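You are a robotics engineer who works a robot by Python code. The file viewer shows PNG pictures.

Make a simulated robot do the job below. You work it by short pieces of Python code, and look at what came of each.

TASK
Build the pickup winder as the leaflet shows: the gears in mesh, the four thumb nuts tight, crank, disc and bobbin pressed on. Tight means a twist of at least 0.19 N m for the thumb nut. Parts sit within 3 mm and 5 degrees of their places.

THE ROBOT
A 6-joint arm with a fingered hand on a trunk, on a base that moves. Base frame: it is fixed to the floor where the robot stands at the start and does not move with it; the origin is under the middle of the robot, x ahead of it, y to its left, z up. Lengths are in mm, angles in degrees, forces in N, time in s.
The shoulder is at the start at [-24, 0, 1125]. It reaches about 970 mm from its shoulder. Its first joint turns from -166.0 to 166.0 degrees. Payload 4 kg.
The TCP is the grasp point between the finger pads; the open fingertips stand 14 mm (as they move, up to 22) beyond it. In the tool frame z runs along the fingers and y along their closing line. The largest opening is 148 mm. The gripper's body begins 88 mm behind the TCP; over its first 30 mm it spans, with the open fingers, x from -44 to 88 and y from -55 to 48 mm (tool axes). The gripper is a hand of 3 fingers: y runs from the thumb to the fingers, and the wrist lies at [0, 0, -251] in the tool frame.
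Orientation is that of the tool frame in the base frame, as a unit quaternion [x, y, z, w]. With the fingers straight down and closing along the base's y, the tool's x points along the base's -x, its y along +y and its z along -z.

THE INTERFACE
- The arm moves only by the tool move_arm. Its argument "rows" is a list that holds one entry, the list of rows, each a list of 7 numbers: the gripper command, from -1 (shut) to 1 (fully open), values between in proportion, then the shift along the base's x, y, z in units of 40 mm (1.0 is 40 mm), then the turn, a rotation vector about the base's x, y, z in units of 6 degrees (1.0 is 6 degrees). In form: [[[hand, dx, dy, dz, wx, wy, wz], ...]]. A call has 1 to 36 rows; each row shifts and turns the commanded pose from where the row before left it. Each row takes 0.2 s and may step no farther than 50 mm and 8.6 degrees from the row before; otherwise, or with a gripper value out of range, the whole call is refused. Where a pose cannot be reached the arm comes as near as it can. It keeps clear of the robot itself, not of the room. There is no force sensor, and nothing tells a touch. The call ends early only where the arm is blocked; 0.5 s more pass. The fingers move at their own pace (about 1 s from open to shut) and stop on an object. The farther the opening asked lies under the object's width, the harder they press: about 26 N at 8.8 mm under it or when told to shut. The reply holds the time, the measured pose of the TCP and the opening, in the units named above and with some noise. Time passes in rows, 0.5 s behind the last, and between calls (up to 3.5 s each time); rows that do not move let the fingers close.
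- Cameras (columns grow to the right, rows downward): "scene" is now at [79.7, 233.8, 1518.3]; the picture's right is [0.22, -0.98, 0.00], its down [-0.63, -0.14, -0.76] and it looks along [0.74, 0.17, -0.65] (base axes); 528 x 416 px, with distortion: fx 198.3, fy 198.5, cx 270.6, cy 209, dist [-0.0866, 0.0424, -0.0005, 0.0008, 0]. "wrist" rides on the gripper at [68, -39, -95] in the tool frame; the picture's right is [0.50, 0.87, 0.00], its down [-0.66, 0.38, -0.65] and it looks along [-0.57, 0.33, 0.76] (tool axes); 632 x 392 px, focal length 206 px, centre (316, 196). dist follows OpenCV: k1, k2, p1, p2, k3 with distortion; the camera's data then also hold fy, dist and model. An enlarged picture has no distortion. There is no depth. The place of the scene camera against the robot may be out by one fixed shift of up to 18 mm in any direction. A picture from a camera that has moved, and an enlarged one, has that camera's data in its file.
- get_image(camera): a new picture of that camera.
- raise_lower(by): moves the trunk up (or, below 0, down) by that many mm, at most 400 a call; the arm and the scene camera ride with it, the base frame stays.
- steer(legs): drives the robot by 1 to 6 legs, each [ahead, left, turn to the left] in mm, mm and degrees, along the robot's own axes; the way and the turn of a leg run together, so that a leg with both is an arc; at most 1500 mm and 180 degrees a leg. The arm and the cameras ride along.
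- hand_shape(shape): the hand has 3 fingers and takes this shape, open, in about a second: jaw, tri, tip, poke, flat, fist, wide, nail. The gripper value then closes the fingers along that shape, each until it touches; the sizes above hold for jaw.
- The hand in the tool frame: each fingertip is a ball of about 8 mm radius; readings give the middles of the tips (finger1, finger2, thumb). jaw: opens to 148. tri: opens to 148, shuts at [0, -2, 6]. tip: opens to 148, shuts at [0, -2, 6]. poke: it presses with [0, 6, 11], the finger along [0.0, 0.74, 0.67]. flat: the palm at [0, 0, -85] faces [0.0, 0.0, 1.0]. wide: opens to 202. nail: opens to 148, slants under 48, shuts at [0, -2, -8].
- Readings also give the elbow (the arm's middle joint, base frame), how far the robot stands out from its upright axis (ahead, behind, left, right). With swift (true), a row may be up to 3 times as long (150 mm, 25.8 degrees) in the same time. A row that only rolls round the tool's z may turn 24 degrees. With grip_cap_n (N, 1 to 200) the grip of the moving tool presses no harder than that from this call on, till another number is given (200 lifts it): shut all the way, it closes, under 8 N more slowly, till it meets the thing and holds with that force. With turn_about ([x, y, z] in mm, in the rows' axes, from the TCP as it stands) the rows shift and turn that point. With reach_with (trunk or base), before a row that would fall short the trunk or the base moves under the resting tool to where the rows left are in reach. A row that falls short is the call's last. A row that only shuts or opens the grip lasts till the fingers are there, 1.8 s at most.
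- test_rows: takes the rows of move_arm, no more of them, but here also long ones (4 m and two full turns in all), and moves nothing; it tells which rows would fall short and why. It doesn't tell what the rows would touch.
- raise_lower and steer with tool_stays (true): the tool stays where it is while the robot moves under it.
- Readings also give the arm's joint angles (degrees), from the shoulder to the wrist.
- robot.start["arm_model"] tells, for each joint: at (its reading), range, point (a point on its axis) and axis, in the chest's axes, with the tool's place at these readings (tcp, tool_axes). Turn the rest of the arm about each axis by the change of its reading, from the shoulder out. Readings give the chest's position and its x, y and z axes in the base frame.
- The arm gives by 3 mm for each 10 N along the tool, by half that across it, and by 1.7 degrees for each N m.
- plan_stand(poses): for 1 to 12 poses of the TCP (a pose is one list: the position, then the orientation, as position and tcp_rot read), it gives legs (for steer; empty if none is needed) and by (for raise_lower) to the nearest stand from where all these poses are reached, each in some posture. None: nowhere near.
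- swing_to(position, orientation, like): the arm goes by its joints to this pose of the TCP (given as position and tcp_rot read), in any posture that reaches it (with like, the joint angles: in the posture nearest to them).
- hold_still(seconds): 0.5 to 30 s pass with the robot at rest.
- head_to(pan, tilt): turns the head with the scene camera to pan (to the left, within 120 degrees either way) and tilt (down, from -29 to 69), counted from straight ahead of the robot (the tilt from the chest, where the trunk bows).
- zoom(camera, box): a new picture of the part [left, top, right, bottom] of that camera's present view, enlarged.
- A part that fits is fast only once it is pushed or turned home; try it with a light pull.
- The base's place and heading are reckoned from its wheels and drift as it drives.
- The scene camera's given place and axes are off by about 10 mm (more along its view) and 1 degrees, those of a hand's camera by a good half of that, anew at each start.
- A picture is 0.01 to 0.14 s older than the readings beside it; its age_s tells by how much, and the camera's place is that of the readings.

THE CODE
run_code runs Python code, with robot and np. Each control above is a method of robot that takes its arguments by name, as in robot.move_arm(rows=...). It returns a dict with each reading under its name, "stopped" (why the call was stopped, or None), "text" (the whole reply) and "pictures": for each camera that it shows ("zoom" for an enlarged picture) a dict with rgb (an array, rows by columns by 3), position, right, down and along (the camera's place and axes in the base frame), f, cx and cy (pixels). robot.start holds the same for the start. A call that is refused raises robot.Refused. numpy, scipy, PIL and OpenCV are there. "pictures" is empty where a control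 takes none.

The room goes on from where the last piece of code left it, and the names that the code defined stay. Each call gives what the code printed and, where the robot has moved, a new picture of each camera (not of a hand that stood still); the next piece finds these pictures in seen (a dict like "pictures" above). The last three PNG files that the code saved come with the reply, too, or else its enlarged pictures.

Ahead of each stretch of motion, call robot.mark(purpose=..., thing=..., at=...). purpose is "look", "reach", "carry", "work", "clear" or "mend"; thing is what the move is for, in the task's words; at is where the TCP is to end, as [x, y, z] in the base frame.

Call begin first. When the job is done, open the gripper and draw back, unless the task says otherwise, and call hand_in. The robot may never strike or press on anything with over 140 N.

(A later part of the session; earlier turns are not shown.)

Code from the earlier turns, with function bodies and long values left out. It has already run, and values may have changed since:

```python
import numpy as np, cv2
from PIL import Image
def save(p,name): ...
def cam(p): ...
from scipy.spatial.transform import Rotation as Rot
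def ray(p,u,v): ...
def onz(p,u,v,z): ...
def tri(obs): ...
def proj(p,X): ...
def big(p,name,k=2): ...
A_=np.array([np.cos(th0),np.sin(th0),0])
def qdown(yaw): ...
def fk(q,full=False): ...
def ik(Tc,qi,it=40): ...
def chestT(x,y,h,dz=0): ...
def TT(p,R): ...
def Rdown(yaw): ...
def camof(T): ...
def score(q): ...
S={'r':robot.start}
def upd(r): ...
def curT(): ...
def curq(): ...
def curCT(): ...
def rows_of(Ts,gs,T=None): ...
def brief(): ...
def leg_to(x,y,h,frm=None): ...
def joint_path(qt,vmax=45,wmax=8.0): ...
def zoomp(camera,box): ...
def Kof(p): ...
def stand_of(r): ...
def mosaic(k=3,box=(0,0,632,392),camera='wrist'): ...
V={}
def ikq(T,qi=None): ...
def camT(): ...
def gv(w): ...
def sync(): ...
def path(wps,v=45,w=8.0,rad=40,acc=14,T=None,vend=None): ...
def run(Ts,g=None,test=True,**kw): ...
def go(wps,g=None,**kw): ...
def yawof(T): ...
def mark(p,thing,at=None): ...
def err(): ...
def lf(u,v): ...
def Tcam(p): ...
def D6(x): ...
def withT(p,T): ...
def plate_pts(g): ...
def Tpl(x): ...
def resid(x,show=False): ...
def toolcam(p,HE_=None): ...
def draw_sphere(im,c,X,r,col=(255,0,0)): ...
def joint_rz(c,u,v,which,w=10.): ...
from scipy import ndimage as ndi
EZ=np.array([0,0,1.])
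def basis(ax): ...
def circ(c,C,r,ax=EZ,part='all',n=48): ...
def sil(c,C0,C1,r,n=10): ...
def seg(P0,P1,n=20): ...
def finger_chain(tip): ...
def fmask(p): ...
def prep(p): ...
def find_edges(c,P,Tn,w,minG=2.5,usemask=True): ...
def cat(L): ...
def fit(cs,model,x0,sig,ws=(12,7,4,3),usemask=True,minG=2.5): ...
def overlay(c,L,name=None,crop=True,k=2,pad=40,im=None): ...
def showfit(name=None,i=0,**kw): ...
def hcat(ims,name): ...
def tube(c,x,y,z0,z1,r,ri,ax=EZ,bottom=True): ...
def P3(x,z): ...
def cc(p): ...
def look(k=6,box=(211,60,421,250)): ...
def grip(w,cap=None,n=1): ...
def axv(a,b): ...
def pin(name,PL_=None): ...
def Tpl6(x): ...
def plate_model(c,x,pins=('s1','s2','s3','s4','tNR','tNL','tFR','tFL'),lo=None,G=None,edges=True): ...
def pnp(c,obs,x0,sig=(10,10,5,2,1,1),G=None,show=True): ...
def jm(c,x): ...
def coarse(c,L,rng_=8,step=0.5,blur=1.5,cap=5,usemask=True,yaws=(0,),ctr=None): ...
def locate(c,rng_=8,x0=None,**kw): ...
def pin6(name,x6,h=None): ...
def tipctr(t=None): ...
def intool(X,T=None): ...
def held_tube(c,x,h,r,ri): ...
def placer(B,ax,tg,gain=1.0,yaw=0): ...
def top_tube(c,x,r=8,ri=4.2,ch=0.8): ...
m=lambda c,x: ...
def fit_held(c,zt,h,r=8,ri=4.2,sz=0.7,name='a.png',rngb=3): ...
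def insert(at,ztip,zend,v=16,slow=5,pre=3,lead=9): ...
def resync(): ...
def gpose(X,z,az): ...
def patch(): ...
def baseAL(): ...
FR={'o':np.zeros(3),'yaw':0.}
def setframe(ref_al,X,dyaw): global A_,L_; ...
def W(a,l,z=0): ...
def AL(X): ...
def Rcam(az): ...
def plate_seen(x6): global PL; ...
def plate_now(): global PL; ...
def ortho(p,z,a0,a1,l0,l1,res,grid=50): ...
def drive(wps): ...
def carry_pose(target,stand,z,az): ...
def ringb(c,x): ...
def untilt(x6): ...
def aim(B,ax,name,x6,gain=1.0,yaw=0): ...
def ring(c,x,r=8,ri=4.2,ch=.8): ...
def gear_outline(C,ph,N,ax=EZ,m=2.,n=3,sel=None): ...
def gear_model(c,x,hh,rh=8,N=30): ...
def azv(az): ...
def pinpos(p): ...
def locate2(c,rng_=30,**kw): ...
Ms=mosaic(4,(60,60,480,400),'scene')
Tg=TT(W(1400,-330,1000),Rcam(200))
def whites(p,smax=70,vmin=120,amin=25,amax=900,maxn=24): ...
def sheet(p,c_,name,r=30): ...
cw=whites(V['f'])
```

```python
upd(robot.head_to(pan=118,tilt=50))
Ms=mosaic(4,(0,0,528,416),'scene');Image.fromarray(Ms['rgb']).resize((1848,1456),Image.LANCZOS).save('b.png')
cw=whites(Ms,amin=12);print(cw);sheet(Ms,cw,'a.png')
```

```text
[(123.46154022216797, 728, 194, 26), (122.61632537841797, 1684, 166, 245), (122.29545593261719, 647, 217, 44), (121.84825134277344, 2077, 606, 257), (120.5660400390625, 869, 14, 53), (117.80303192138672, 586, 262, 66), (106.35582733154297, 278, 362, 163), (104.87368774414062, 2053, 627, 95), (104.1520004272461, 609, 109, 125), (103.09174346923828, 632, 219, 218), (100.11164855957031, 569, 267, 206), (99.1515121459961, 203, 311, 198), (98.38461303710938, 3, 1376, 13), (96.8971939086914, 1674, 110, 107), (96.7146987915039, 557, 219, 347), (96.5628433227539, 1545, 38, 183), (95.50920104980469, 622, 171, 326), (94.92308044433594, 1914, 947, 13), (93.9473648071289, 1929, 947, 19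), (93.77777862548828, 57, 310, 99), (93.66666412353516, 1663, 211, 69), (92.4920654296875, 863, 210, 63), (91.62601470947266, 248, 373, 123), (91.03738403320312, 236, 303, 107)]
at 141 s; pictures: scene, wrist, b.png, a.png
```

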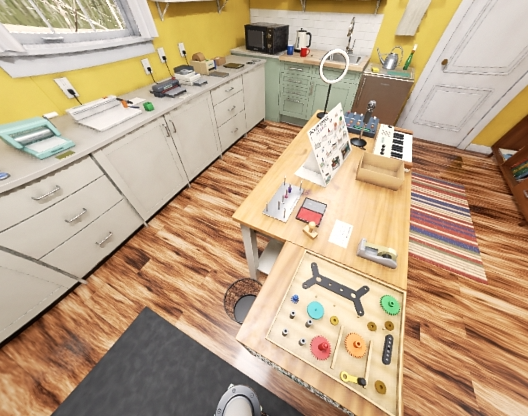

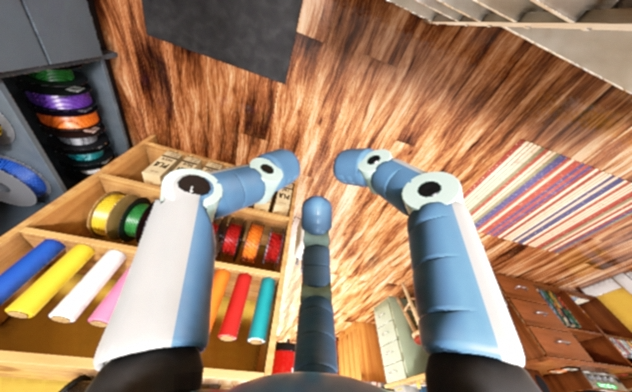

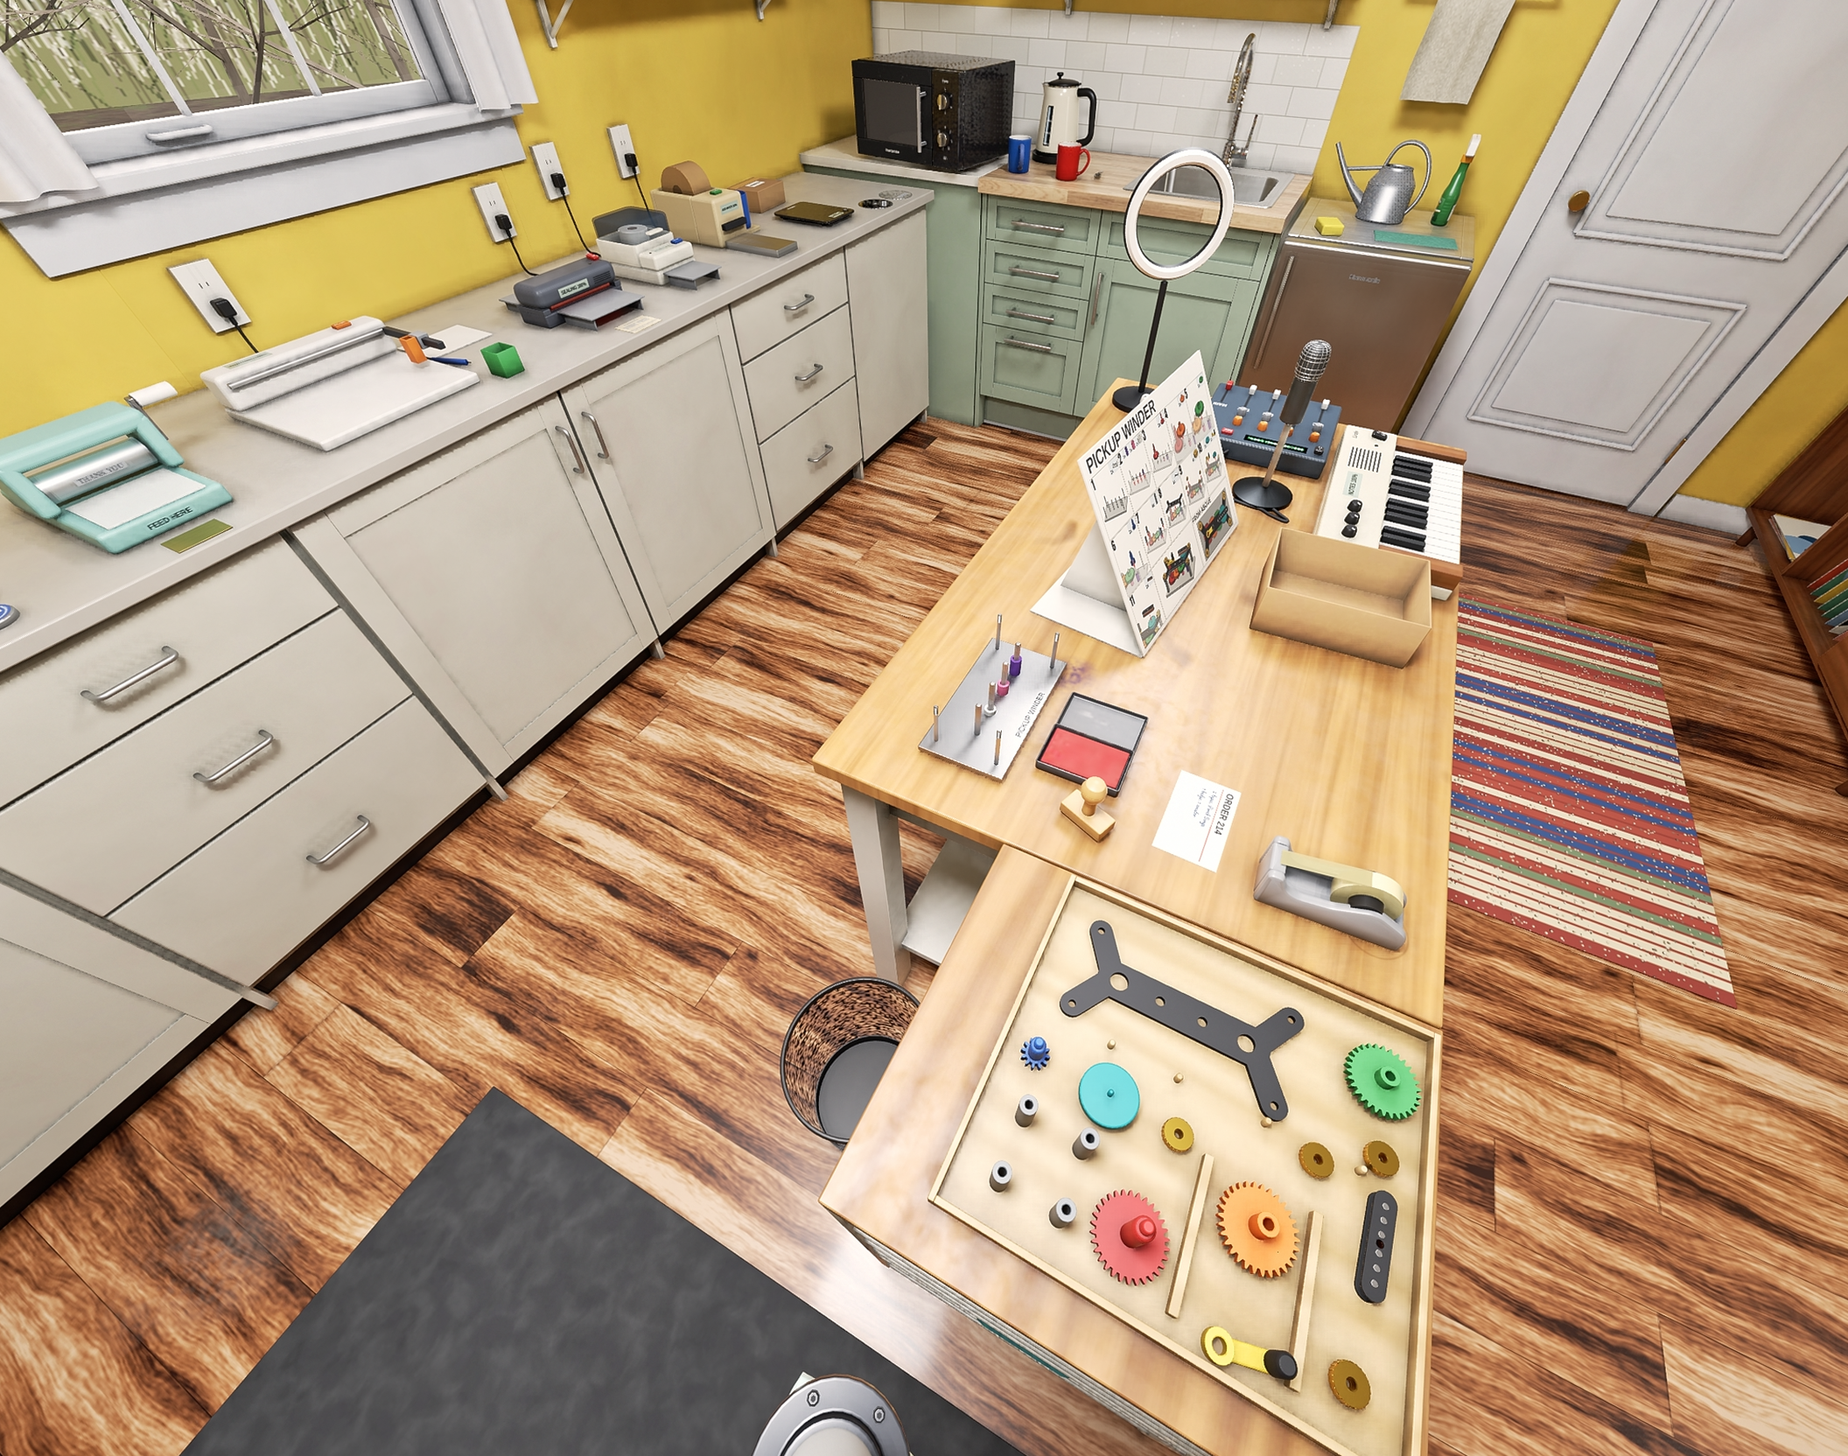

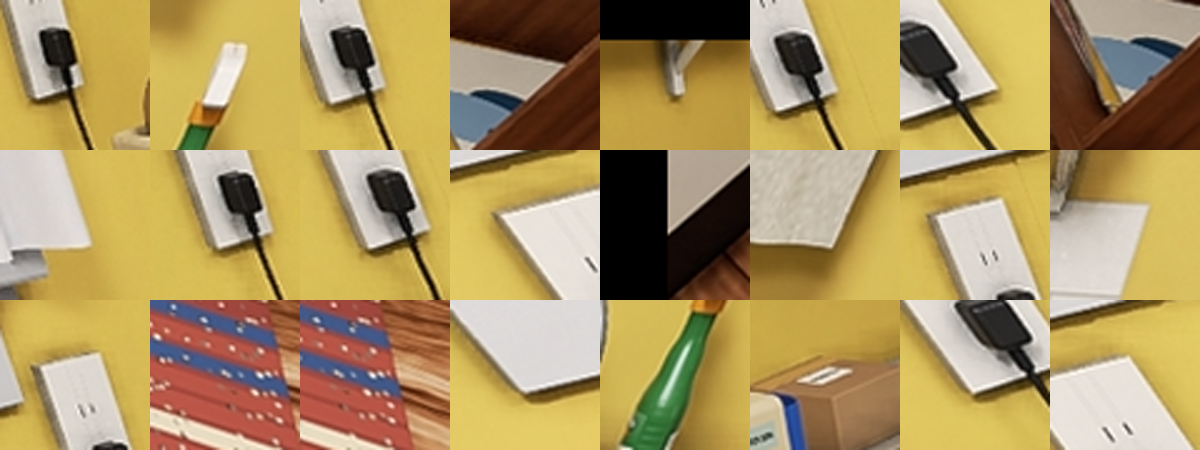

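```python
M6=mosaic(6,(0,100,310,416),'scene')
def floor_cands(p,amin=10):
    rgb=cv2.GaussianBlur(p['rgb'],(0,0),1.2).astype(np.float32);b=rgb[...,2]-0.55*rgb[...,0]
    d=cv2.GaussianBlur(b,(0,0),2.5)-cv2.GaussianBlur(b,(0,0),9)
    mx=(d==ndi.maximum_filter(d,25))&(d>4);out=[]
    gx=cv2.Sobel(d,cv2.CV_32F,2,0,ksize=5);gy=cv2.Sobel(d,cv2.CV_32F,0,2,ksize=5);gxy=cv2.Sobel(d,cv2.CV_32F,1,1,ksize=5)
    for v,u in zip(*np.nonzero(mx)):
        tr=gx[v,u]+gy[v,u];det=gx[v,u]*gy[v,u]-gxy[v,u]**2
        if det<=0 or tr*tr/det>7:continue
        o,dr=ray(p,u,v)
        if dr[2]<-0.2:out.append((float(d[v,u]),int(u),int(v),AL(onz(p,u,v,4))[:2].round().tolist()))
    return sorted(out,reverse=True)
cw=[c_ for c_ in floor_cands(M6) if -620<c_[3][0]<700][:32];print([(round(c_[0]),c_[3]) for c_ in cw]);sheet(M6,cw,'a.png')
Image.fromarray(M6['rgb'][0:1500,0:1860]).save('b.png')
```

```text
[(45, [459.0, 662.0]), (44, [57.0, 2328.0]), (38, [227.0, 654.0]), (38, [265.0, 1332.0]), (37, [449.0, 1311.0]), (36, [444.0, 1133.0]), (33, [558.0, 142.0]), (33, [662.0, 704.0]), (33, [695.0, -555.0]), (32, [159.0, -119.0]), (30, [286.0, 1734.0]), (30, [315.0, 1131.0]), (29, [602.0, 915.0]), (29, [-581.0, 312.0]), (29, [-487.0, 327.0]), (28, [95.0, 427.0]), (28, [-328.0, -1068.0]), (27, [539.0, 913.0]), (26, [-385.0, 894.0]), (26, [-140.0, -968.0]), (26, [-410.0, 1301.0]), (25, [274.0, 1130.0]), (25, [40.0, 112.0]), (25, [-211.0, -540.0]), (25, [-81.0, 712.0]), (24, [-435.0, -1082.0]), (24, [-38.0, -22.0]), (24, [197.0, -235.0]), (24, [-435.0, -741.0]), (24, [-504.0, -2.0]), (24, [-119.0, -789.0]), (24, [-317.0, -1119.0])]
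at 141 s; pictures: a.png, b.png
```

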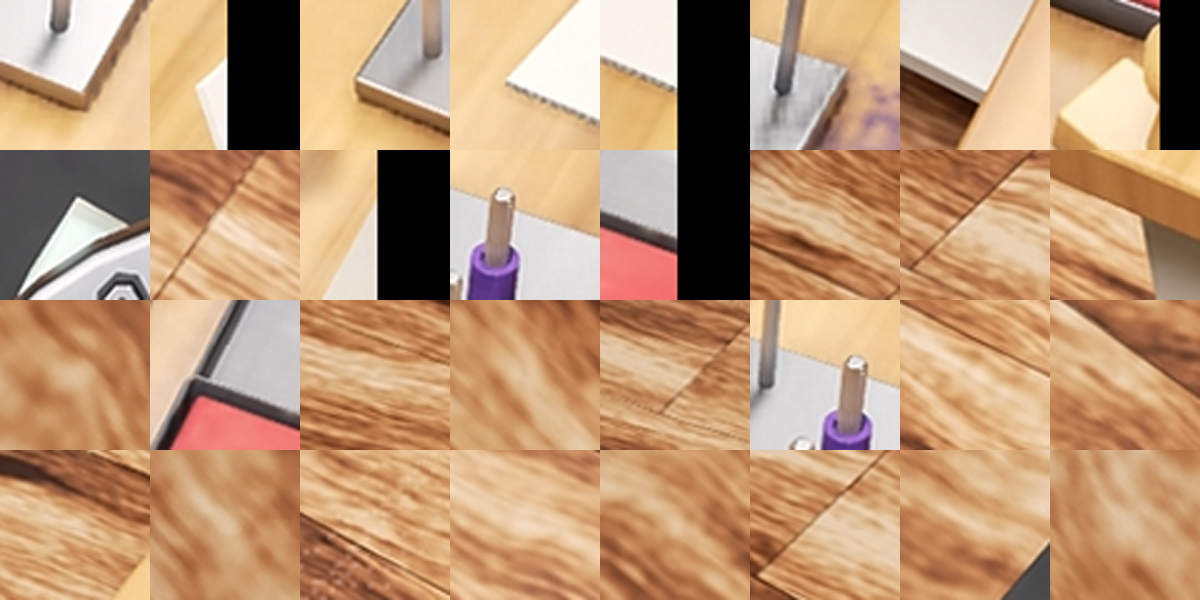

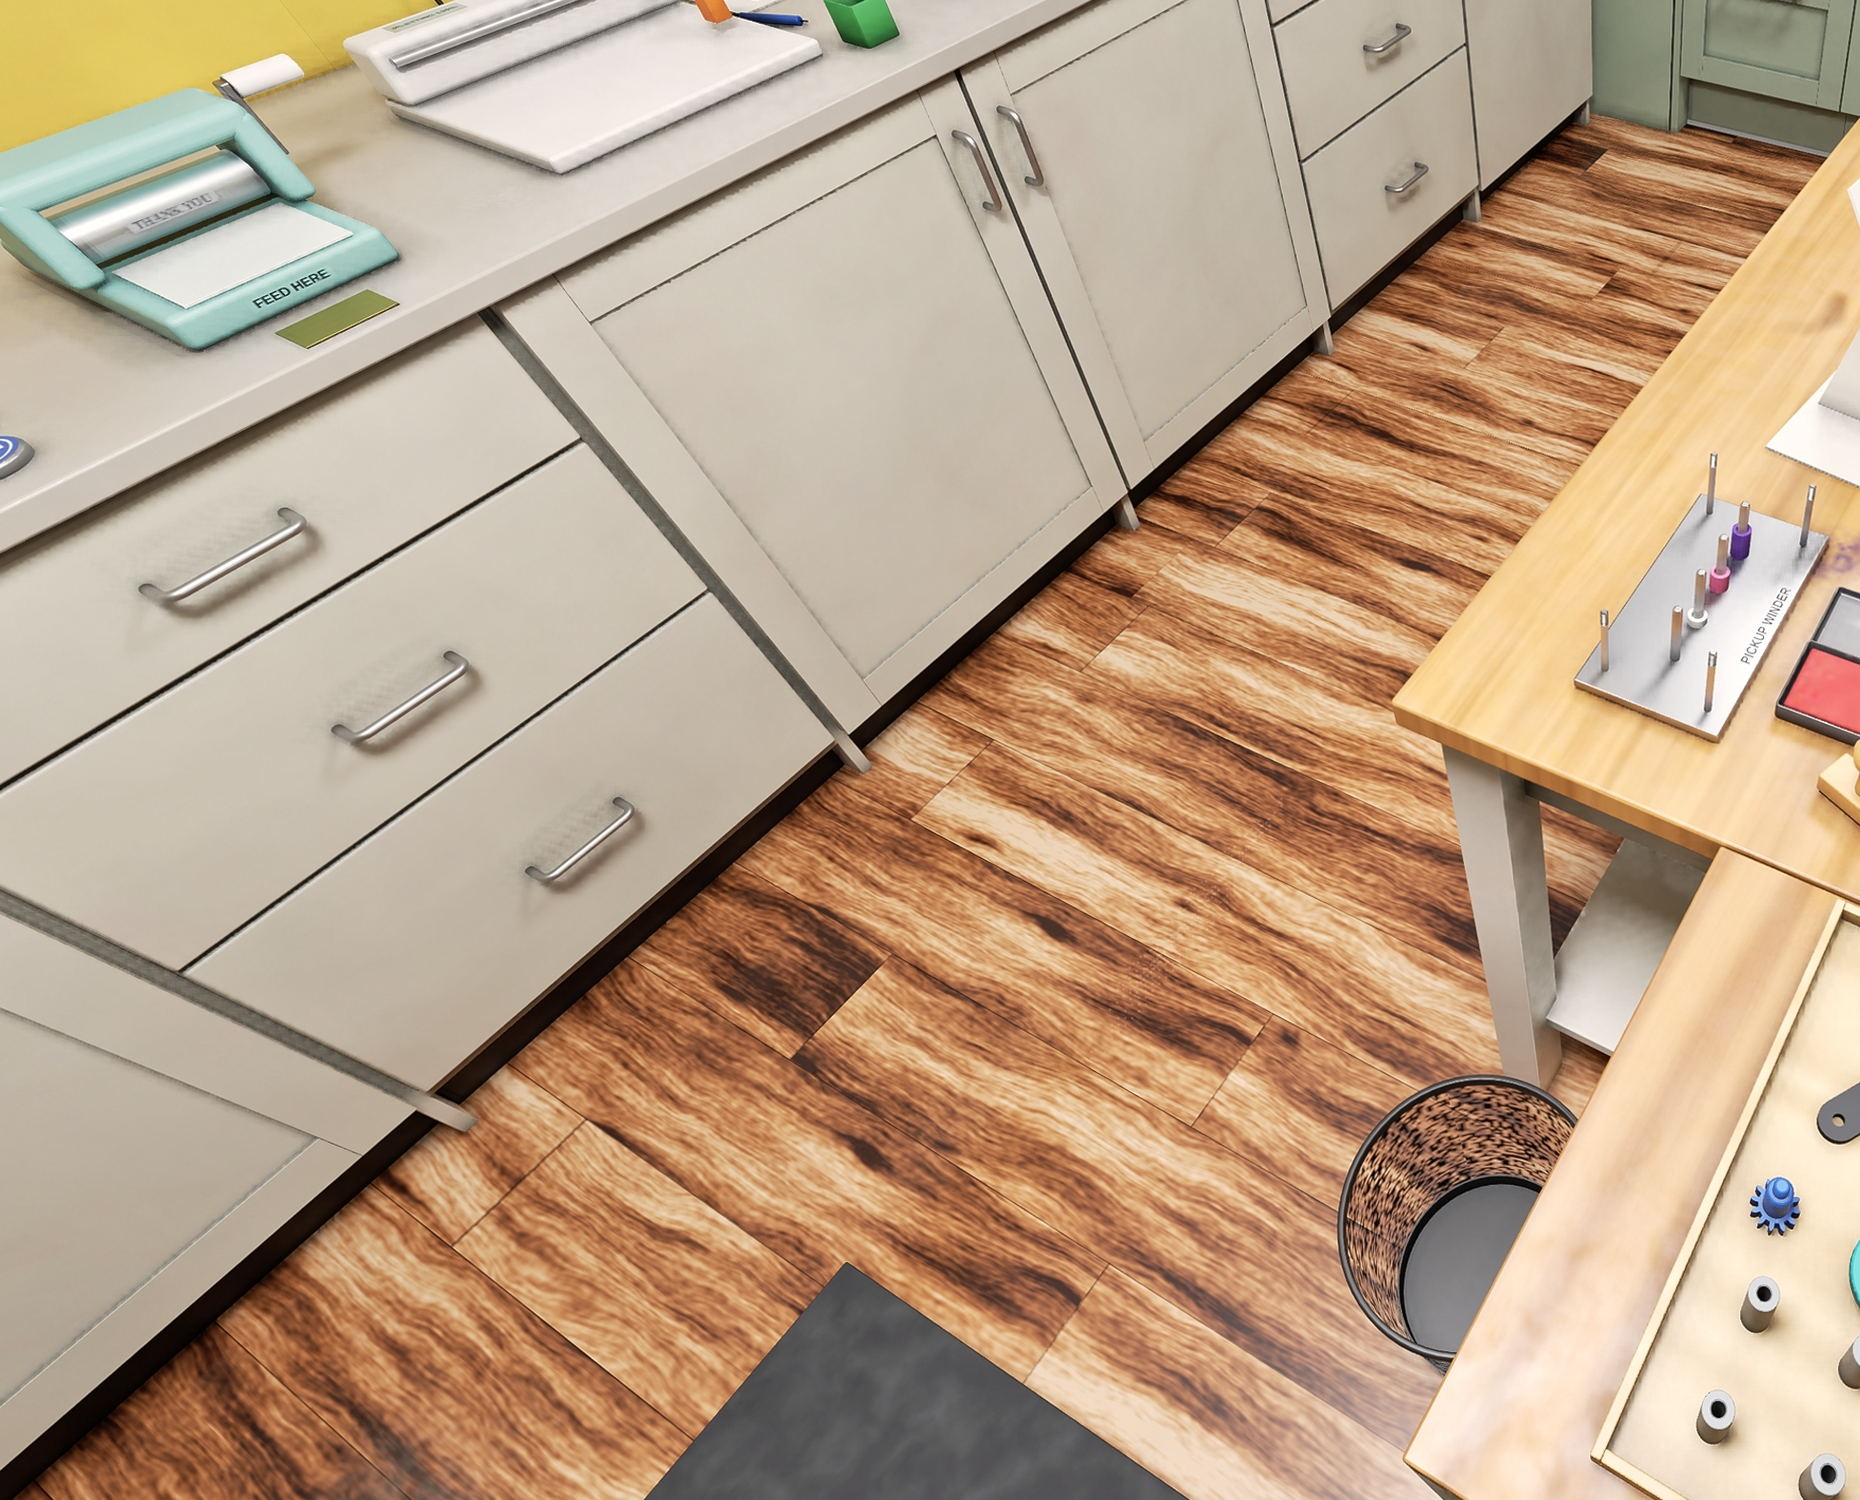

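```python
def Rlook(az,tilt):
    # camera stands at azimuth az; fingers lean by tilt toward where it looks
    d=-azv(az);return Rot.from_rotvec(np.cross(-EZ,d)*np.radians(tilt)).as_matrix()@Rcam(az)
Tg=TT(W(1390,-380,560),Rlook(318,22))
print(ikq(Tg,[-30,70,60,0,40,-160]))
mark('mend','white spacer: find where it fell',Tg[:3,3])
Ts=path([TT(W(1430,-400,900),Rcam(260)),Tg],rad=80);run(Ts,[gv(w) for w in np.minimum(148,np.linspace(24,200,len(Ts)))]);err()
V['f']=look(3,(0,0,632,392));save(V['f'],'b.png')
```

```text
(array([ -21.102,   87.312,   51.855,   23.585,   46.395, -194.832]), np.float64(0.0070853985689935655))
Traceback (most recent call last):
  File "code78", line 8, in <module>
    Ts=path([TT(W(1430,-400,900),Rcam(260)),Tg],rad=80);run(Ts,[gv(w) for w in np.minimum(148,np.linspace(24,200,len(Ts)))]);err()
                                                        ~~~^^^^^^^^^^^^^^^^^^^^^^^^^^^^^^^^^^^^^^^^^^^^^^^^^^^^^^^^^^^^^^^^^
  File "code26", line 37, in run
    if not t.startswith('every row'): raise RuntimeError(t)
                                      ^^^^^^^^^^^^^^^^^^^^^
RuntimeError: would fall short: row 15, 16, 17 (row 15: joint 6 at its end (1 is at the shoulder); short by 34.0 mm and 6.0 degrees; another posture of the arm reaches the last pose; with reach_with the robot looks for a place from which the rows are in reach)
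fingertips at the last pose, as now bent (base frame): [[1400.0, 257.0, 552.0], [1378.0, 280.0, 563.0], [1409.0, 290.0, 552.0]]
at 141 s; pictures: scene, wrist
```

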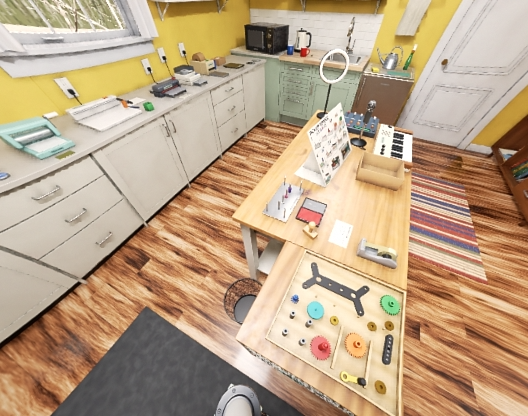

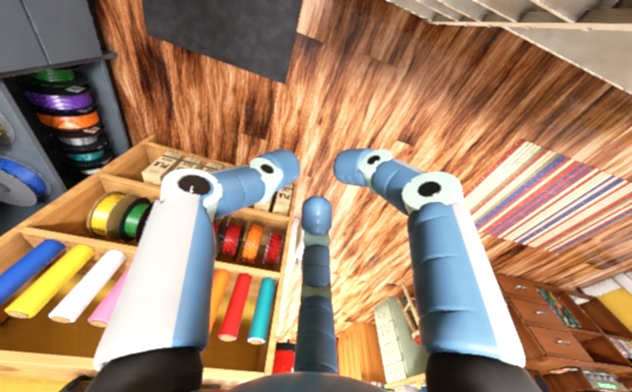

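```python
Tg=TT(W(1370,-400,560),Rlook(285,18))
print(ikq(Tg,[-30,70,60,0,40,-160]))
mark('mend','white spacer: find where it fell',Tg[:3,3])
Ts=path([TT(W(1420,-410,900),Rcam(250)),Tg],rad=80);run(Ts,[gv(w) for w in np.minimum(148,np.linspace(24,200,len(Ts)))]);err()
V['f']=look(3,(0,0,632,392));save(V['f'],'b.png')
```

```text
(array([ -20.66 ,   78.469,   76.775,   44.997,   21.799, -186.911]), np.float64(0.03773736881161129))
Traceback (most recent call last):
  File "code79", line 5, in <module>
    Ts=path([TT(W(1420,-410,900),Rcam(250)),Tg],rad=80);run(Ts,[gv(w) for w in np.minimum(148,np.linspace(24,200,len(Ts)))]);err()
                                                        ~~~^^^^^^^^^^^^^^^^^^^^^^^^^^^^^^^^^^^^^^^^^^^^^^^^^^^^^^^^^^^^^^^^^
  File "code26", line 37, in run
    if not t.startswith('every row'): raise RuntimeError(t)
                                      ^^^^^^^^^^^^^^^^^^^^^
RuntimeError: would fall short: row 15, 16 (row 15: joint 6 at its end (1 is at the shoulder); short by 12.0 mm and 2.0 degrees; another posture of the arm reaches the last pose; with reach_with the robot looks for a place from which the rows are in reach)
fingertips at the last pose, as now bent (base frame): [[1382.0, 231.0, 552.0], [1376.0, 263.0, 561.0], [1408.0, 254.0, 552.0]]
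at 141 s; pictures: scene, wrist
```

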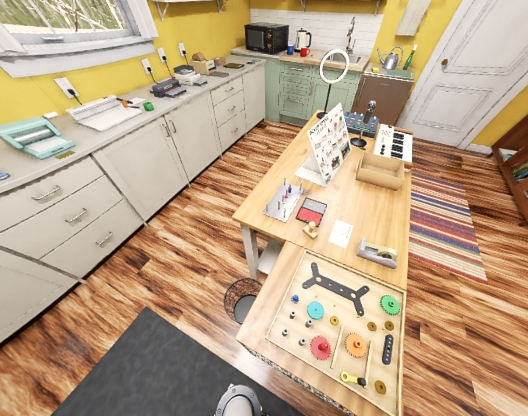

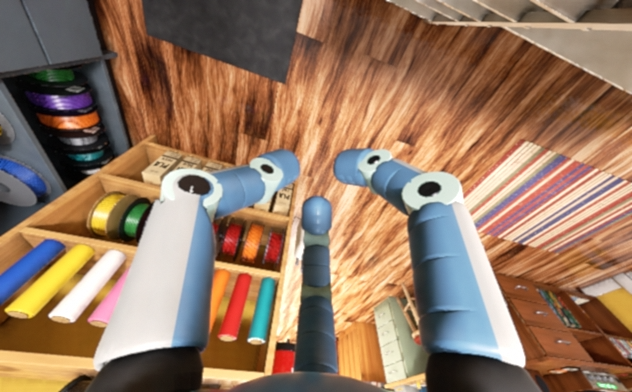

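```python
Tg=TT(W(1370,-400,560),Rcam(295))
print(ikq(Tg,[-30,70,60,0,40,-160]))
mark('mend','white spacer: find where it fell',Tg[:3,3])
Ts=path([TT(W(1420,-410,900),Rcam(250)),Tg],rad=80);run(Ts,[gv(w) for w in np.minimum(148,np.linspace(24,200,len(Ts)))]);err()
V['f']=look(3,(0,0,632,392));save(V['f'],'b.png')
```

```text
(array([ -28.54 ,   78.179,   74.686,  -10.277,   20.745, -136.785]), np.float64(0.0239013094536758))
cam-cmd [ 0.83  0.03 -0.61] [ 0.13 -0.11 -0.18] read-cmd [ 0.7 -1.6 -0.1] w 147.0 q [ -28.5   78.    75.2  -10.4   20.2 -136.6] t 144.8
at 145 s; pictures: scene, wrist, b.png
```

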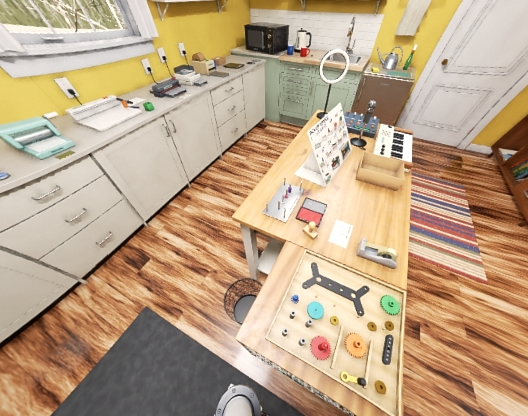

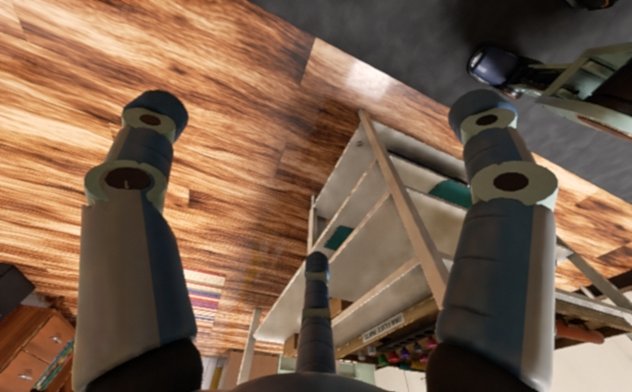

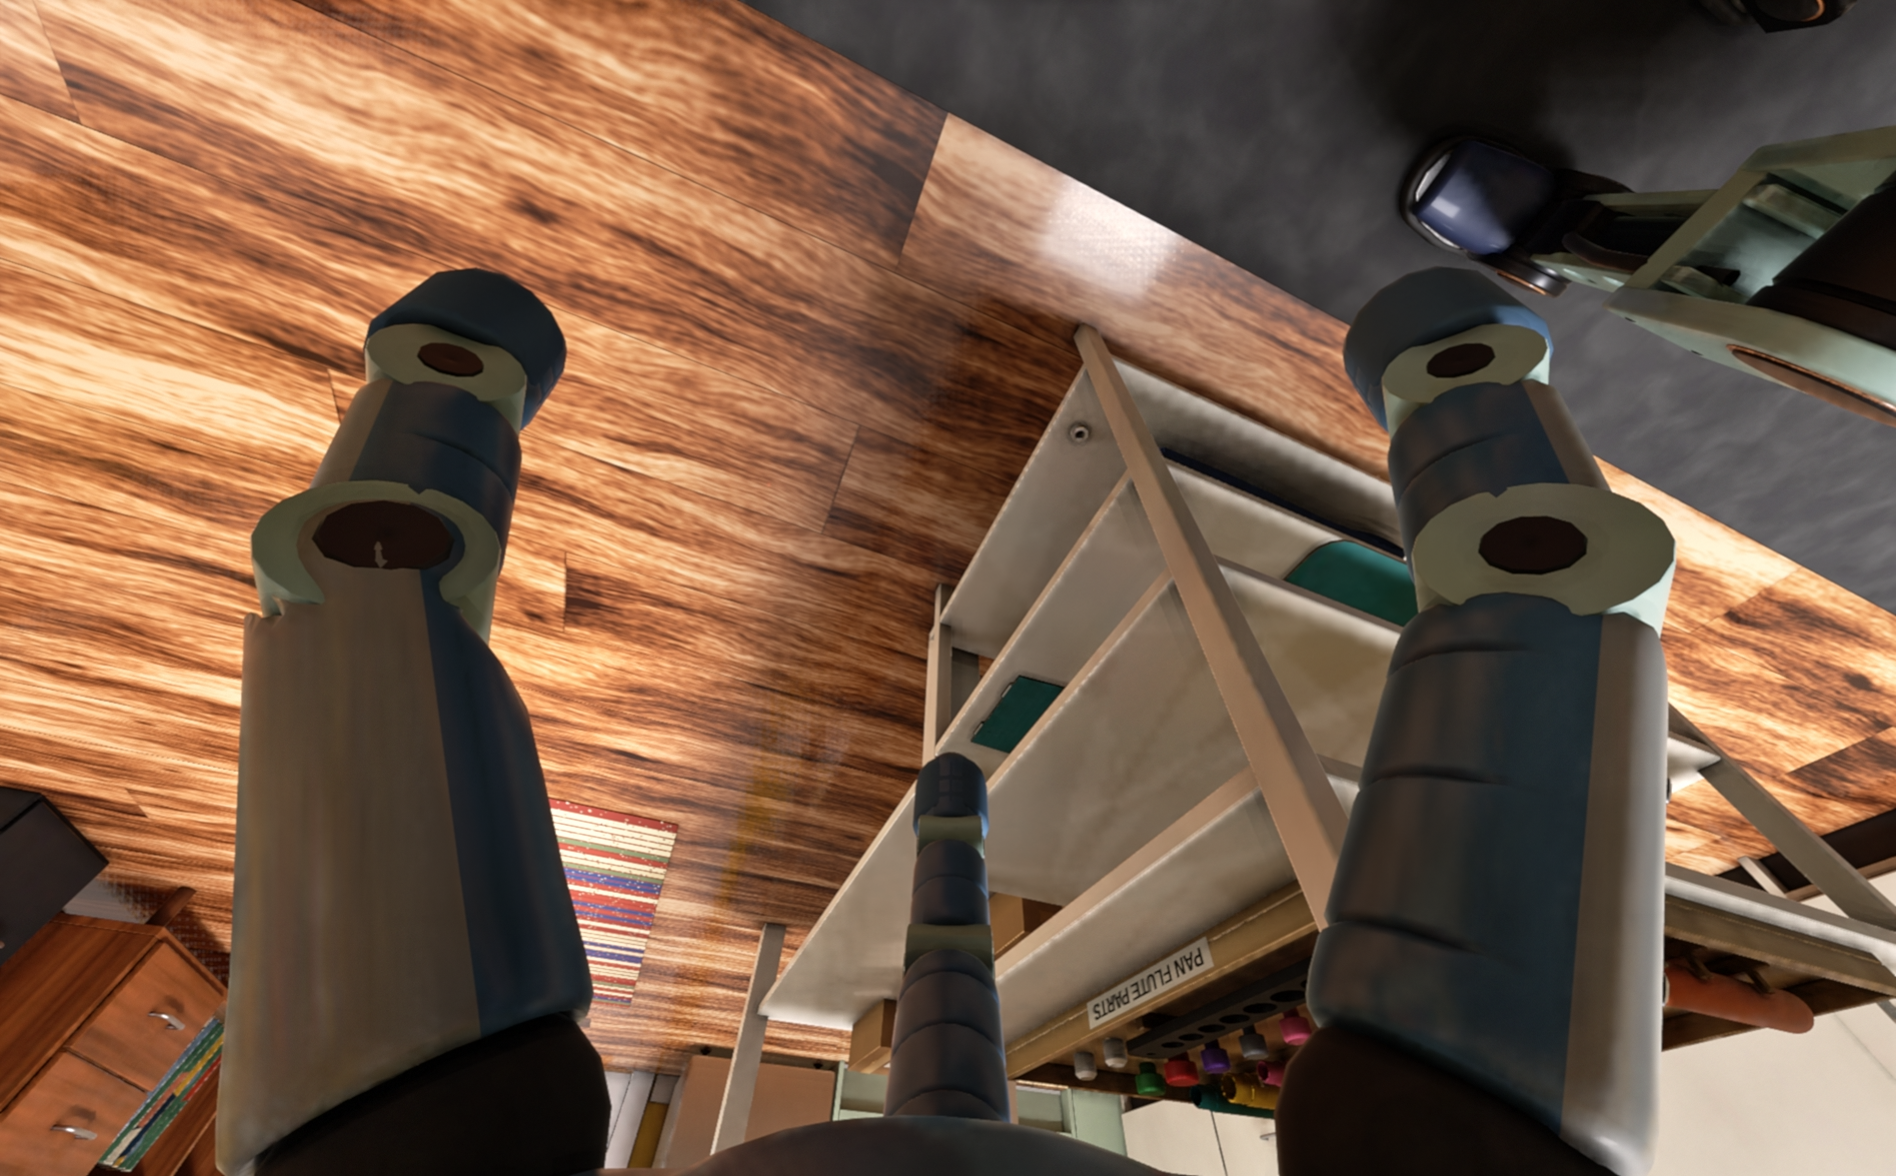

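```python
V['f6']=look(6,(300,95,440,215));c=cc(V['f6'])
im=(255*(V['f6']['rgb']/255.)**0.7).astype(np.uint8);Image.fromarray(cv2.resize(im,None,fx=2,fy=2,interpolation=cv2.INTER_CUBIC)).save('a.png')
c3=cc(V['f'])
print('cam',AL(c3['position']))
print('leg foot',[AL(onz(c3,u,v,0)).round(0) for u,v in [(1081,323),(1074,340),(1098,328)]],'far-left leg',AL(onz(c3,938,585,0)).round(0))
for z in (40,60,80,100,120):print(z,'ring',AL(onz(c3,1079,432,z+8)).round(0),'back edge',AL(onz(c3,1085,365,z)).round(0),AL(onz(c3,943,622,z)).round(0),'side',AL(onz(c3,1120,362,z)).round(0),AL(onz(c3,1388,495,z)).round(0))
for z in (200,240,280):print(z,AL(onz(c3,1128,475,z)).round(0),AL(onz(c3,935,745,z)).round(0))
for z in (340,380,420):print(z,AL(onz(c3,1168,572,z)).round(0),AL(onz(c3,988,785,z)).round(0))
```

```text
cam [1400.409 -469.423  655.922]
leg foot [array([1201., -335.,    0.]), array([1198., -318.,    0.]), array([1182., -338.,    0.])] far-left leg [1190.   48.    0.]
40 ring [1156. -249.   48.] back edge [1187. -311.   40.] [1169.   74.   40.] side [1157. -328.   40.] [ 790. -329.   40.]
60 ring [1164. -256.   68.] back edge [1194. -316.   60.] [1177.   57.   60.] side [1165. -332.   60.] [ 810. -334.   60.]
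80 ring [1173. -264.   88.] back edge [1201. -321.   80.] [1184.   39.   80.] side [1173. -337.   80.] [ 830. -338.   80.]
100 ring [1181. -271.  108.] back edge [1208. -326.  100.] [1192.   21.  100.] side [1181. -342.  100.] [ 850. -343.  100.]
120 ring [1189. -278.  128.] back edge [1215. -331.  120.] [1199.    4.  120.] side [1189. -346.  120.] [ 869. -348.  120.]
200 [1159. -288.  200.] [1151.  130.  200.]
240 [1181. -304.  240.] [1173.   78.  240.]
280 [1202. -320.  280.] [1195.   25.  280.]
340 [1167. -295.  340.] [1158.  -18.  340.]
380 [1197. -317.  380.] [1189.  -75.  380.]
420 [1226. -339.  420.] [1219. -132.  420.]
at 145 s; pictures: a.png
```

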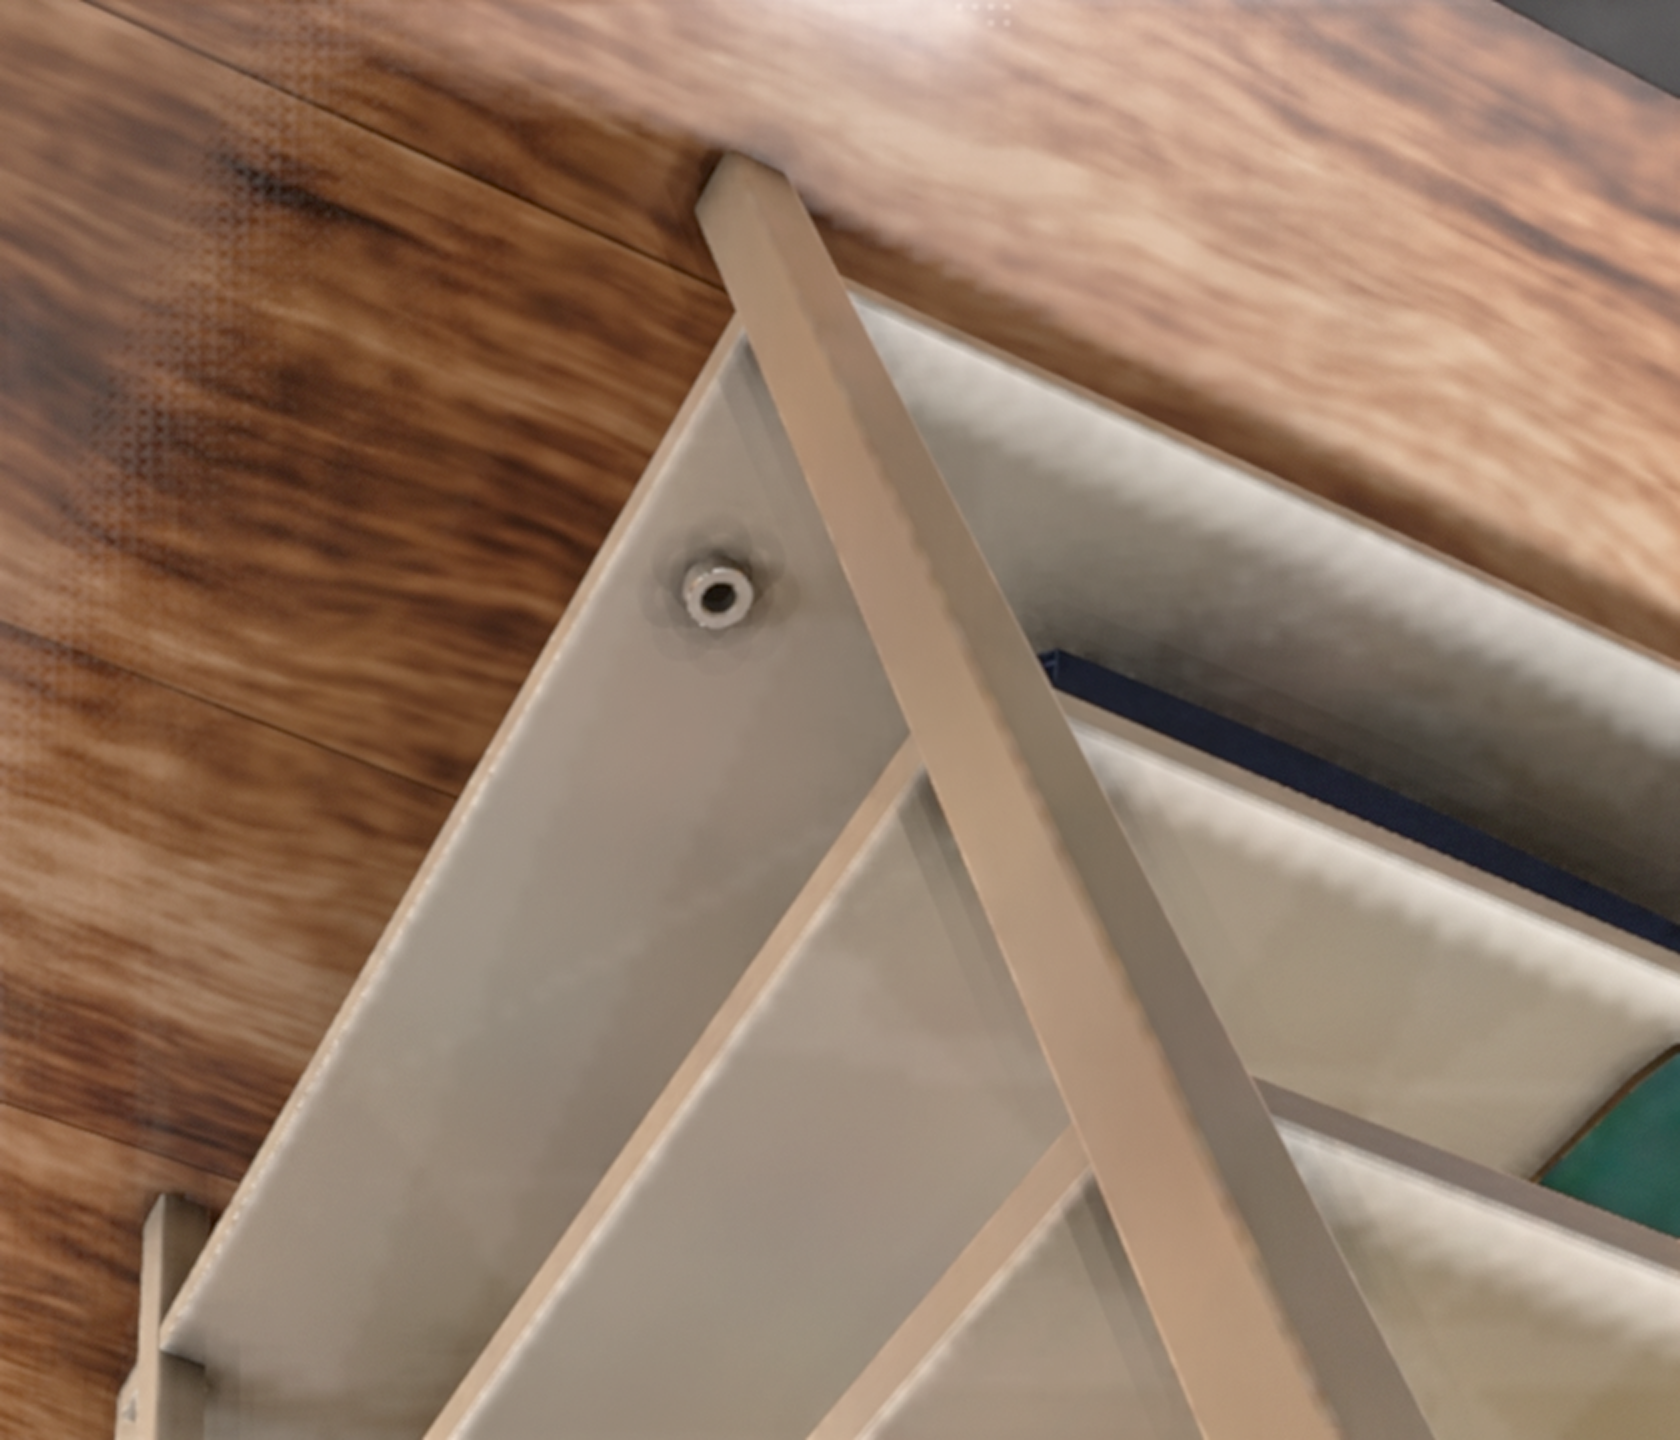

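```python
def ona(c,u,v,a):
    o,d=ray(c,u,v);return AL(o+d*(a-AL(o)[0])/(d@A_))
c=cc(V['f6'])
for nm,(u,v) in {'s1 low':(737,310),'s1 top':(746,335),'s2 low':(913,738),'s2 top':(928,772),'s3 low':(1072,1128),'s3 top':(1090,1170)}.items():print(nm,[ona(c,u/2,v/2,a).round(0) for a in (1194,1199)])
p=onz(c,718/2,597/2,85)
xr=fit(c,lambda c,x:[circ(c,np.array(x),7.7,EZ,(80,280),60),circ(c,np.array(x),4.6)],p,[30,30,60],ws=(3,2.5,2),minG=.8);print(AL(xr),S['q'],S['sd'])
print('leg',[AL(onz(c,u/2,v/2,0)).round(0) for u,v in [(730,152),(695,208),(785,177)]])
def pinch_pose(X,az,t,R=15.6,h=6.5,back=0.):
    # two camera-side fingers astride a ring whose base centre is X; the wrist leans toward az by t
    Rm=Rlook(az,t);e=Rm@np.array([68,-39,0.])/np.hypot(68,39)
    return TT(X+EZ*h-e*R/2-Rm[:,2]*(6+back),Rm)
XR=W(1170,-262,73)
for az in (0,15):
  Ts=[pinch_pose(XR,az,38),pinch_pose(XR+EZ*25+A_*90,az,38)]
  r=robot.plan_stand(poses=[list(T[:3,3])+list(Rot.from_matrix(T[:3,:3]).as_quat()) for T in Ts]);print(r['text'],AL(Ts[0][:3,3]-Ts[0][:3,2]*251))
print(S['r']['text'])
```

```text
s1 low [array([1194., -316.,   54.]), array([1199., -320.,   69.])]
s1 top [array([1194., -316.,   69.]), array([1199., -319.,   84.])]
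s2 low [array([1194., -316.,  261.]), array([1199., -320.,  270.])]
s2 top [array([1194., -317.,  273.]), array([1199., -320.,  282.])]
s3 low [array([1194., -316.,  373.]), array([1199., -320.,  380.])]
s3 top [array([1194., -316.,  383.]), array([1199., -320.,  389.])]
[1169.72  -260.92    86.352] n=78 in=0.77 med=0.33 [4.464 1.199 8.427]
leg [array([1199., -336.,    0.]), array([1200., -320.,    0.]), array([1183., -336.,    0.])]
legs: None
by: None [1322.079 -261.978  286.821]
legs: None
by: None [1316.891 -222.618  286.821]
time_s: 144.8
position: [1390.5, 247.8, 559.9]
tcp_rot: [0.832, -0.555, -0.001, -0.001]
width: 147.0
shape: jaw
fingertips: [[71.5, 41.0, 6.2], [-71.5, 40.9, 5.0], [0.2, -82.1, 6.6]]
joint angles: [-28.5, 78.0, 0.0, 75.2, -10.4, 20.2, -136.6]
elbow: [1317.9, 105.9, 1123.8]
joints allow a turn about the tool's z of: [310.0, -30.0]
trunk travel left (down, up): [-275.0, 42.0]
robot x, y, heading: [1131.3, -194.9, 27.7]
stands out: [526.0, 278.0, 410.0, 260.0]
chest position: [1084.9, -219.1, 1128.9]
chest axes: [[0.8751, 0.4655, -0.1323], [-0.4696, 0.8829, 0.0], [0.1168, 0.0622, 0.9912]]
head pan, tilt: [118.0, 50.1]
at 145 s; pictures: scene, wrist
```

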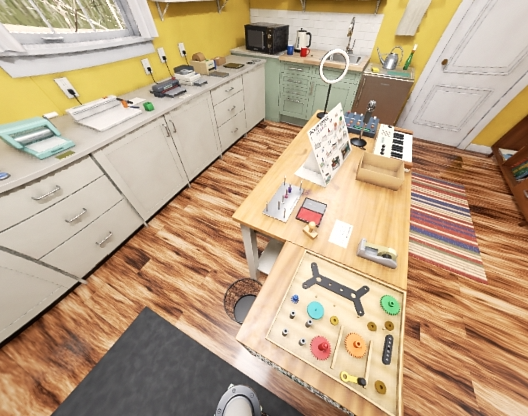

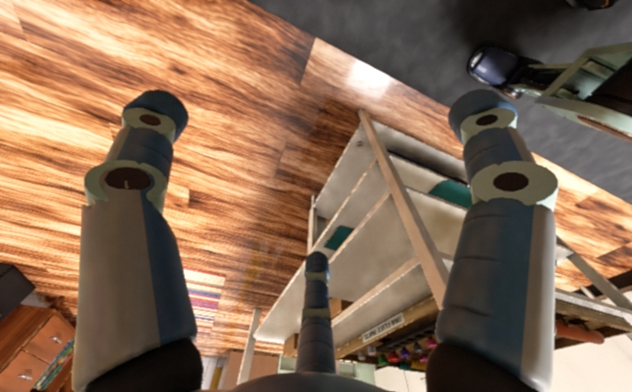

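```python
def Bmat(x,y,h): return TT(np.array([x,y,0]),Rot.from_euler('z',h,degrees=True).as_matrix())
def as_from(T,stand):
    p=W(stand[0],stand[1]);return Bmat(*S['r']['robot x, y, heading'])@np.linalg.inv(Bmat(p[0],p[1],24.8+FR['yaw']+stand[2]))@T
XR=W(1170,-261,77)
import re
for az,t in [(0,30),(-20,30),(0,45)]:
  for st in [(1400,-620,45),(1400,-620,90),(1400,-560,100),(1350,-620,90),(1500,-520,130),(1600,-300,180),(1650,-262,180),(1550,-262,180),(1750,-262,180)]:
    T=as_from(pinch_pose(XR,az,t),st)
    tx=robot.test_rows(rows=[rows_of([T],[0],S['cmd'])])['text'].split('\n')[0]
    print(az,t,st,tx[32:230])
```

```text
0 30 (1400, -620, 45) joint 2, 6 at its end (1 is at the shoulder); short by 311.0 mm and 19.0 degrees; the last pose is in reach with the trunk moved by -250.0 mm; with reach_with the robot looks for a place from which 
0 30 (1400, -620, 90) joint 2 at its end (1 is at the shoulder); short by 251.0 mm and 21.0 degrees; the last pose is in reach with the trunk moved by -250.0 mm; with reach_with the robot looks for a place from which the
0 30 (1400, -560, 100) joint 6 at its end (1 is at the shoulder); short by 304.0 mm and 30.0 degrees; the last pose is in reach with the trunk moved by -250.0 mm; with reach_with the robot looks for a place from which the
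0 30 (1350, -620, 90) joint 2, 6 at its end (1 is at the shoulder); short by 251.0 mm and 21.0 degrees; the last pose is in reach with the trunk moved by -250.0 mm; with reach_with the robot looks for a place from which 
0 30 (1500, -520, 130) joint 6 at its end (1 is at the shoulder); short by 308.0 mm and 44.0 degrees; the last pose is in reach with the trunk moved by -250.0 mm; with reach_with the robot looks for a place from which the
0 30 (1600, -300, 180) joint 6 at its end (1 is at the shoulder); short by 402.0 mm and 85.0 degrees; the last pose is in reach with the trunk moved by -250.0 mm; with reach_with the robot looks for a place from which the
0 30 (1650, -262, 180) joint 6 at its end (1 is at the shoulder); short by 330.0 mm and 71.0 degrees; the last pose is in reach with the trunk moved by -250.0 mm; with reach_with the robot looks for a place from which the
0 30 (1550, -262, 180) joint 6 at its end (1 is at the shoulder); short by 399.0 mm and 86.0 degrees; the last pose is in reach with the trunk moved by -200.0 mm; with reach_with the robot looks for a place from which the
0 30 (1750, -262, 180) joint 2 at its end (1 is at the shoulder); short by 308.0 mm and 64.0 degrees; no clear posture reaches the last pose from here; with reach_with the robot looks for a place from which the rows are i
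-20 30 (1400, -620, 45) joint 6 at its end (1 is at the shoulder); short by 336.0 mm and 18.0 degrees; the last pose is in reach with the trunk moved by -250.0 mm; with reach_with the robot looks for a place from which the
-20 30 (1400, -620, 90) joint 2 at its end (1 is at the shoulder); short by 243.0 mm and 27.0 degrees; the last pose is in reach with the trunk moved by -250.0 mm; with reach_with the robot looks for a place from which the
-20 30 (1400, -560, 100) joint 6 at its end (1 is at the shoulder); short by 316.0 mm and 40.0 degrees; the last pose is in reach with the trunk moved by -250.0 mm; with reach_with the robot looks for a place from which the
-20 30 (1350, -620, 90) joint 2, 6 at its end (1 is at the shoulder); short by 241.0 mm and 27.0 degrees; the last pose is in reach with the trunk moved by -250.0 mm; with reach_with the robot looks for a place from which 
-20 30 (1500, -520, 130) joint 6 at its end (1 is at the shoulder); short by 320.0 mm and 57.0 degrees; the last pose is in reach with the trunk moved by -250.0 mm; with reach_with the robot looks for a place from which the
-20 30 (1600, -300, 180) the arm can't take that pose from this posture; short by 430.0 mm and 105.0 degrees; the last pose is in reach with the trunk moved by -250.0 mm; with reach_with the robot looks for a place from whi
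-20 30 (1650, -262, 180) the arm can't take that pose from this posture; short by 383.0 mm and 96.0 degrees; the last pose is in reach with the trunk moved by -250.0 mm; with reach_with the robot looks for a place from whic
-20 30 (1550, -262, 180) the arm can't take that pose from this posture; short by 428.0 mm and 108.0 degrees; the last pose is in reach with the trunk moved by -250.0 mm; with reach_with the robot looks for a place from whi
-20 30 (1750, -262, 180) joint 2 at its end (1 is at the shoulder); short by 303.0 mm and 73.0 degrees; no clear posture reaches the last pose from here; with reach_with the robot looks for a place from which the rows are i
0 45 (1400, -620, 45) joint 6 at its end (1 is at the shoulder); short by 436.0 mm and 37.0 degrees; no clear posture reaches the last pose from here; with reach_with the robot looks for a place from which the rows are i
0 45 (1400, -620, 90) joint 6 at its end (1 is at the shoulder); short by 356.0 mm and 39.0 degrees; the last pose is in reach with the trunk moved by -250.0 mm; with reach_with the robot looks for a place from which the
0 45 (1400, -560, 100) joint 6 at its end (1 is at the shoulder); short by 378.0 mm and 45.0 degrees; the last pose is in reach with the trunk moved by -250.0 mm; with reach_with the robot looks for a place from which the
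0 45 (1350, -620, 90) joint 6 at its end (1 is at the shoulder); short by 372.0 mm and 40.0 degrees; the last pose is in reach with the trunk moved by -250.0 mm; with reach_with the robot looks for a place from which the
0 45 (1500, -520, 130) joint 6 at its end (1 is at the shoulder); short by 399.0 mm and 62.0 degrees; the last pose is in reach with the trunk moved by -250.0 mm; with reach_with the robot looks for a place from which the
0 45 (1600, -300, 180) joint 6 at its end (1 is at the shoulder); short by 460.0 mm and 99.0 degrees; the last pose is in reach with the trunk moved by -250.0 mm; with reach_with the robot looks for a place from which the
0 45 (1650, -262, 180) joint 6 at its end (1 is at the shoulder); short by 433.0 mm and 97.0 degrees; the last pose is in reach with the trunk moved by -250.0 mm; with reach_with the robot looks for a place from which the
0 45 (1550, -262, 180) joint 6 at its end (1 is at the shoulder); short by 448.0 mm and 100.0 degrees; the last pose is in reach with the trunk moved by -250.0 mm; with reach_with the robot looks for a place from which th
0 45 (1750, -262, 180) joint 6 at its end (1 is at the shoulder); short by 424.0 mm and 92.0 degrees; no clear posture reaches the last pose from here; with reach_with the robot looks for a place from which the rows are i
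at 145 s; pictures: scene, wrist
```

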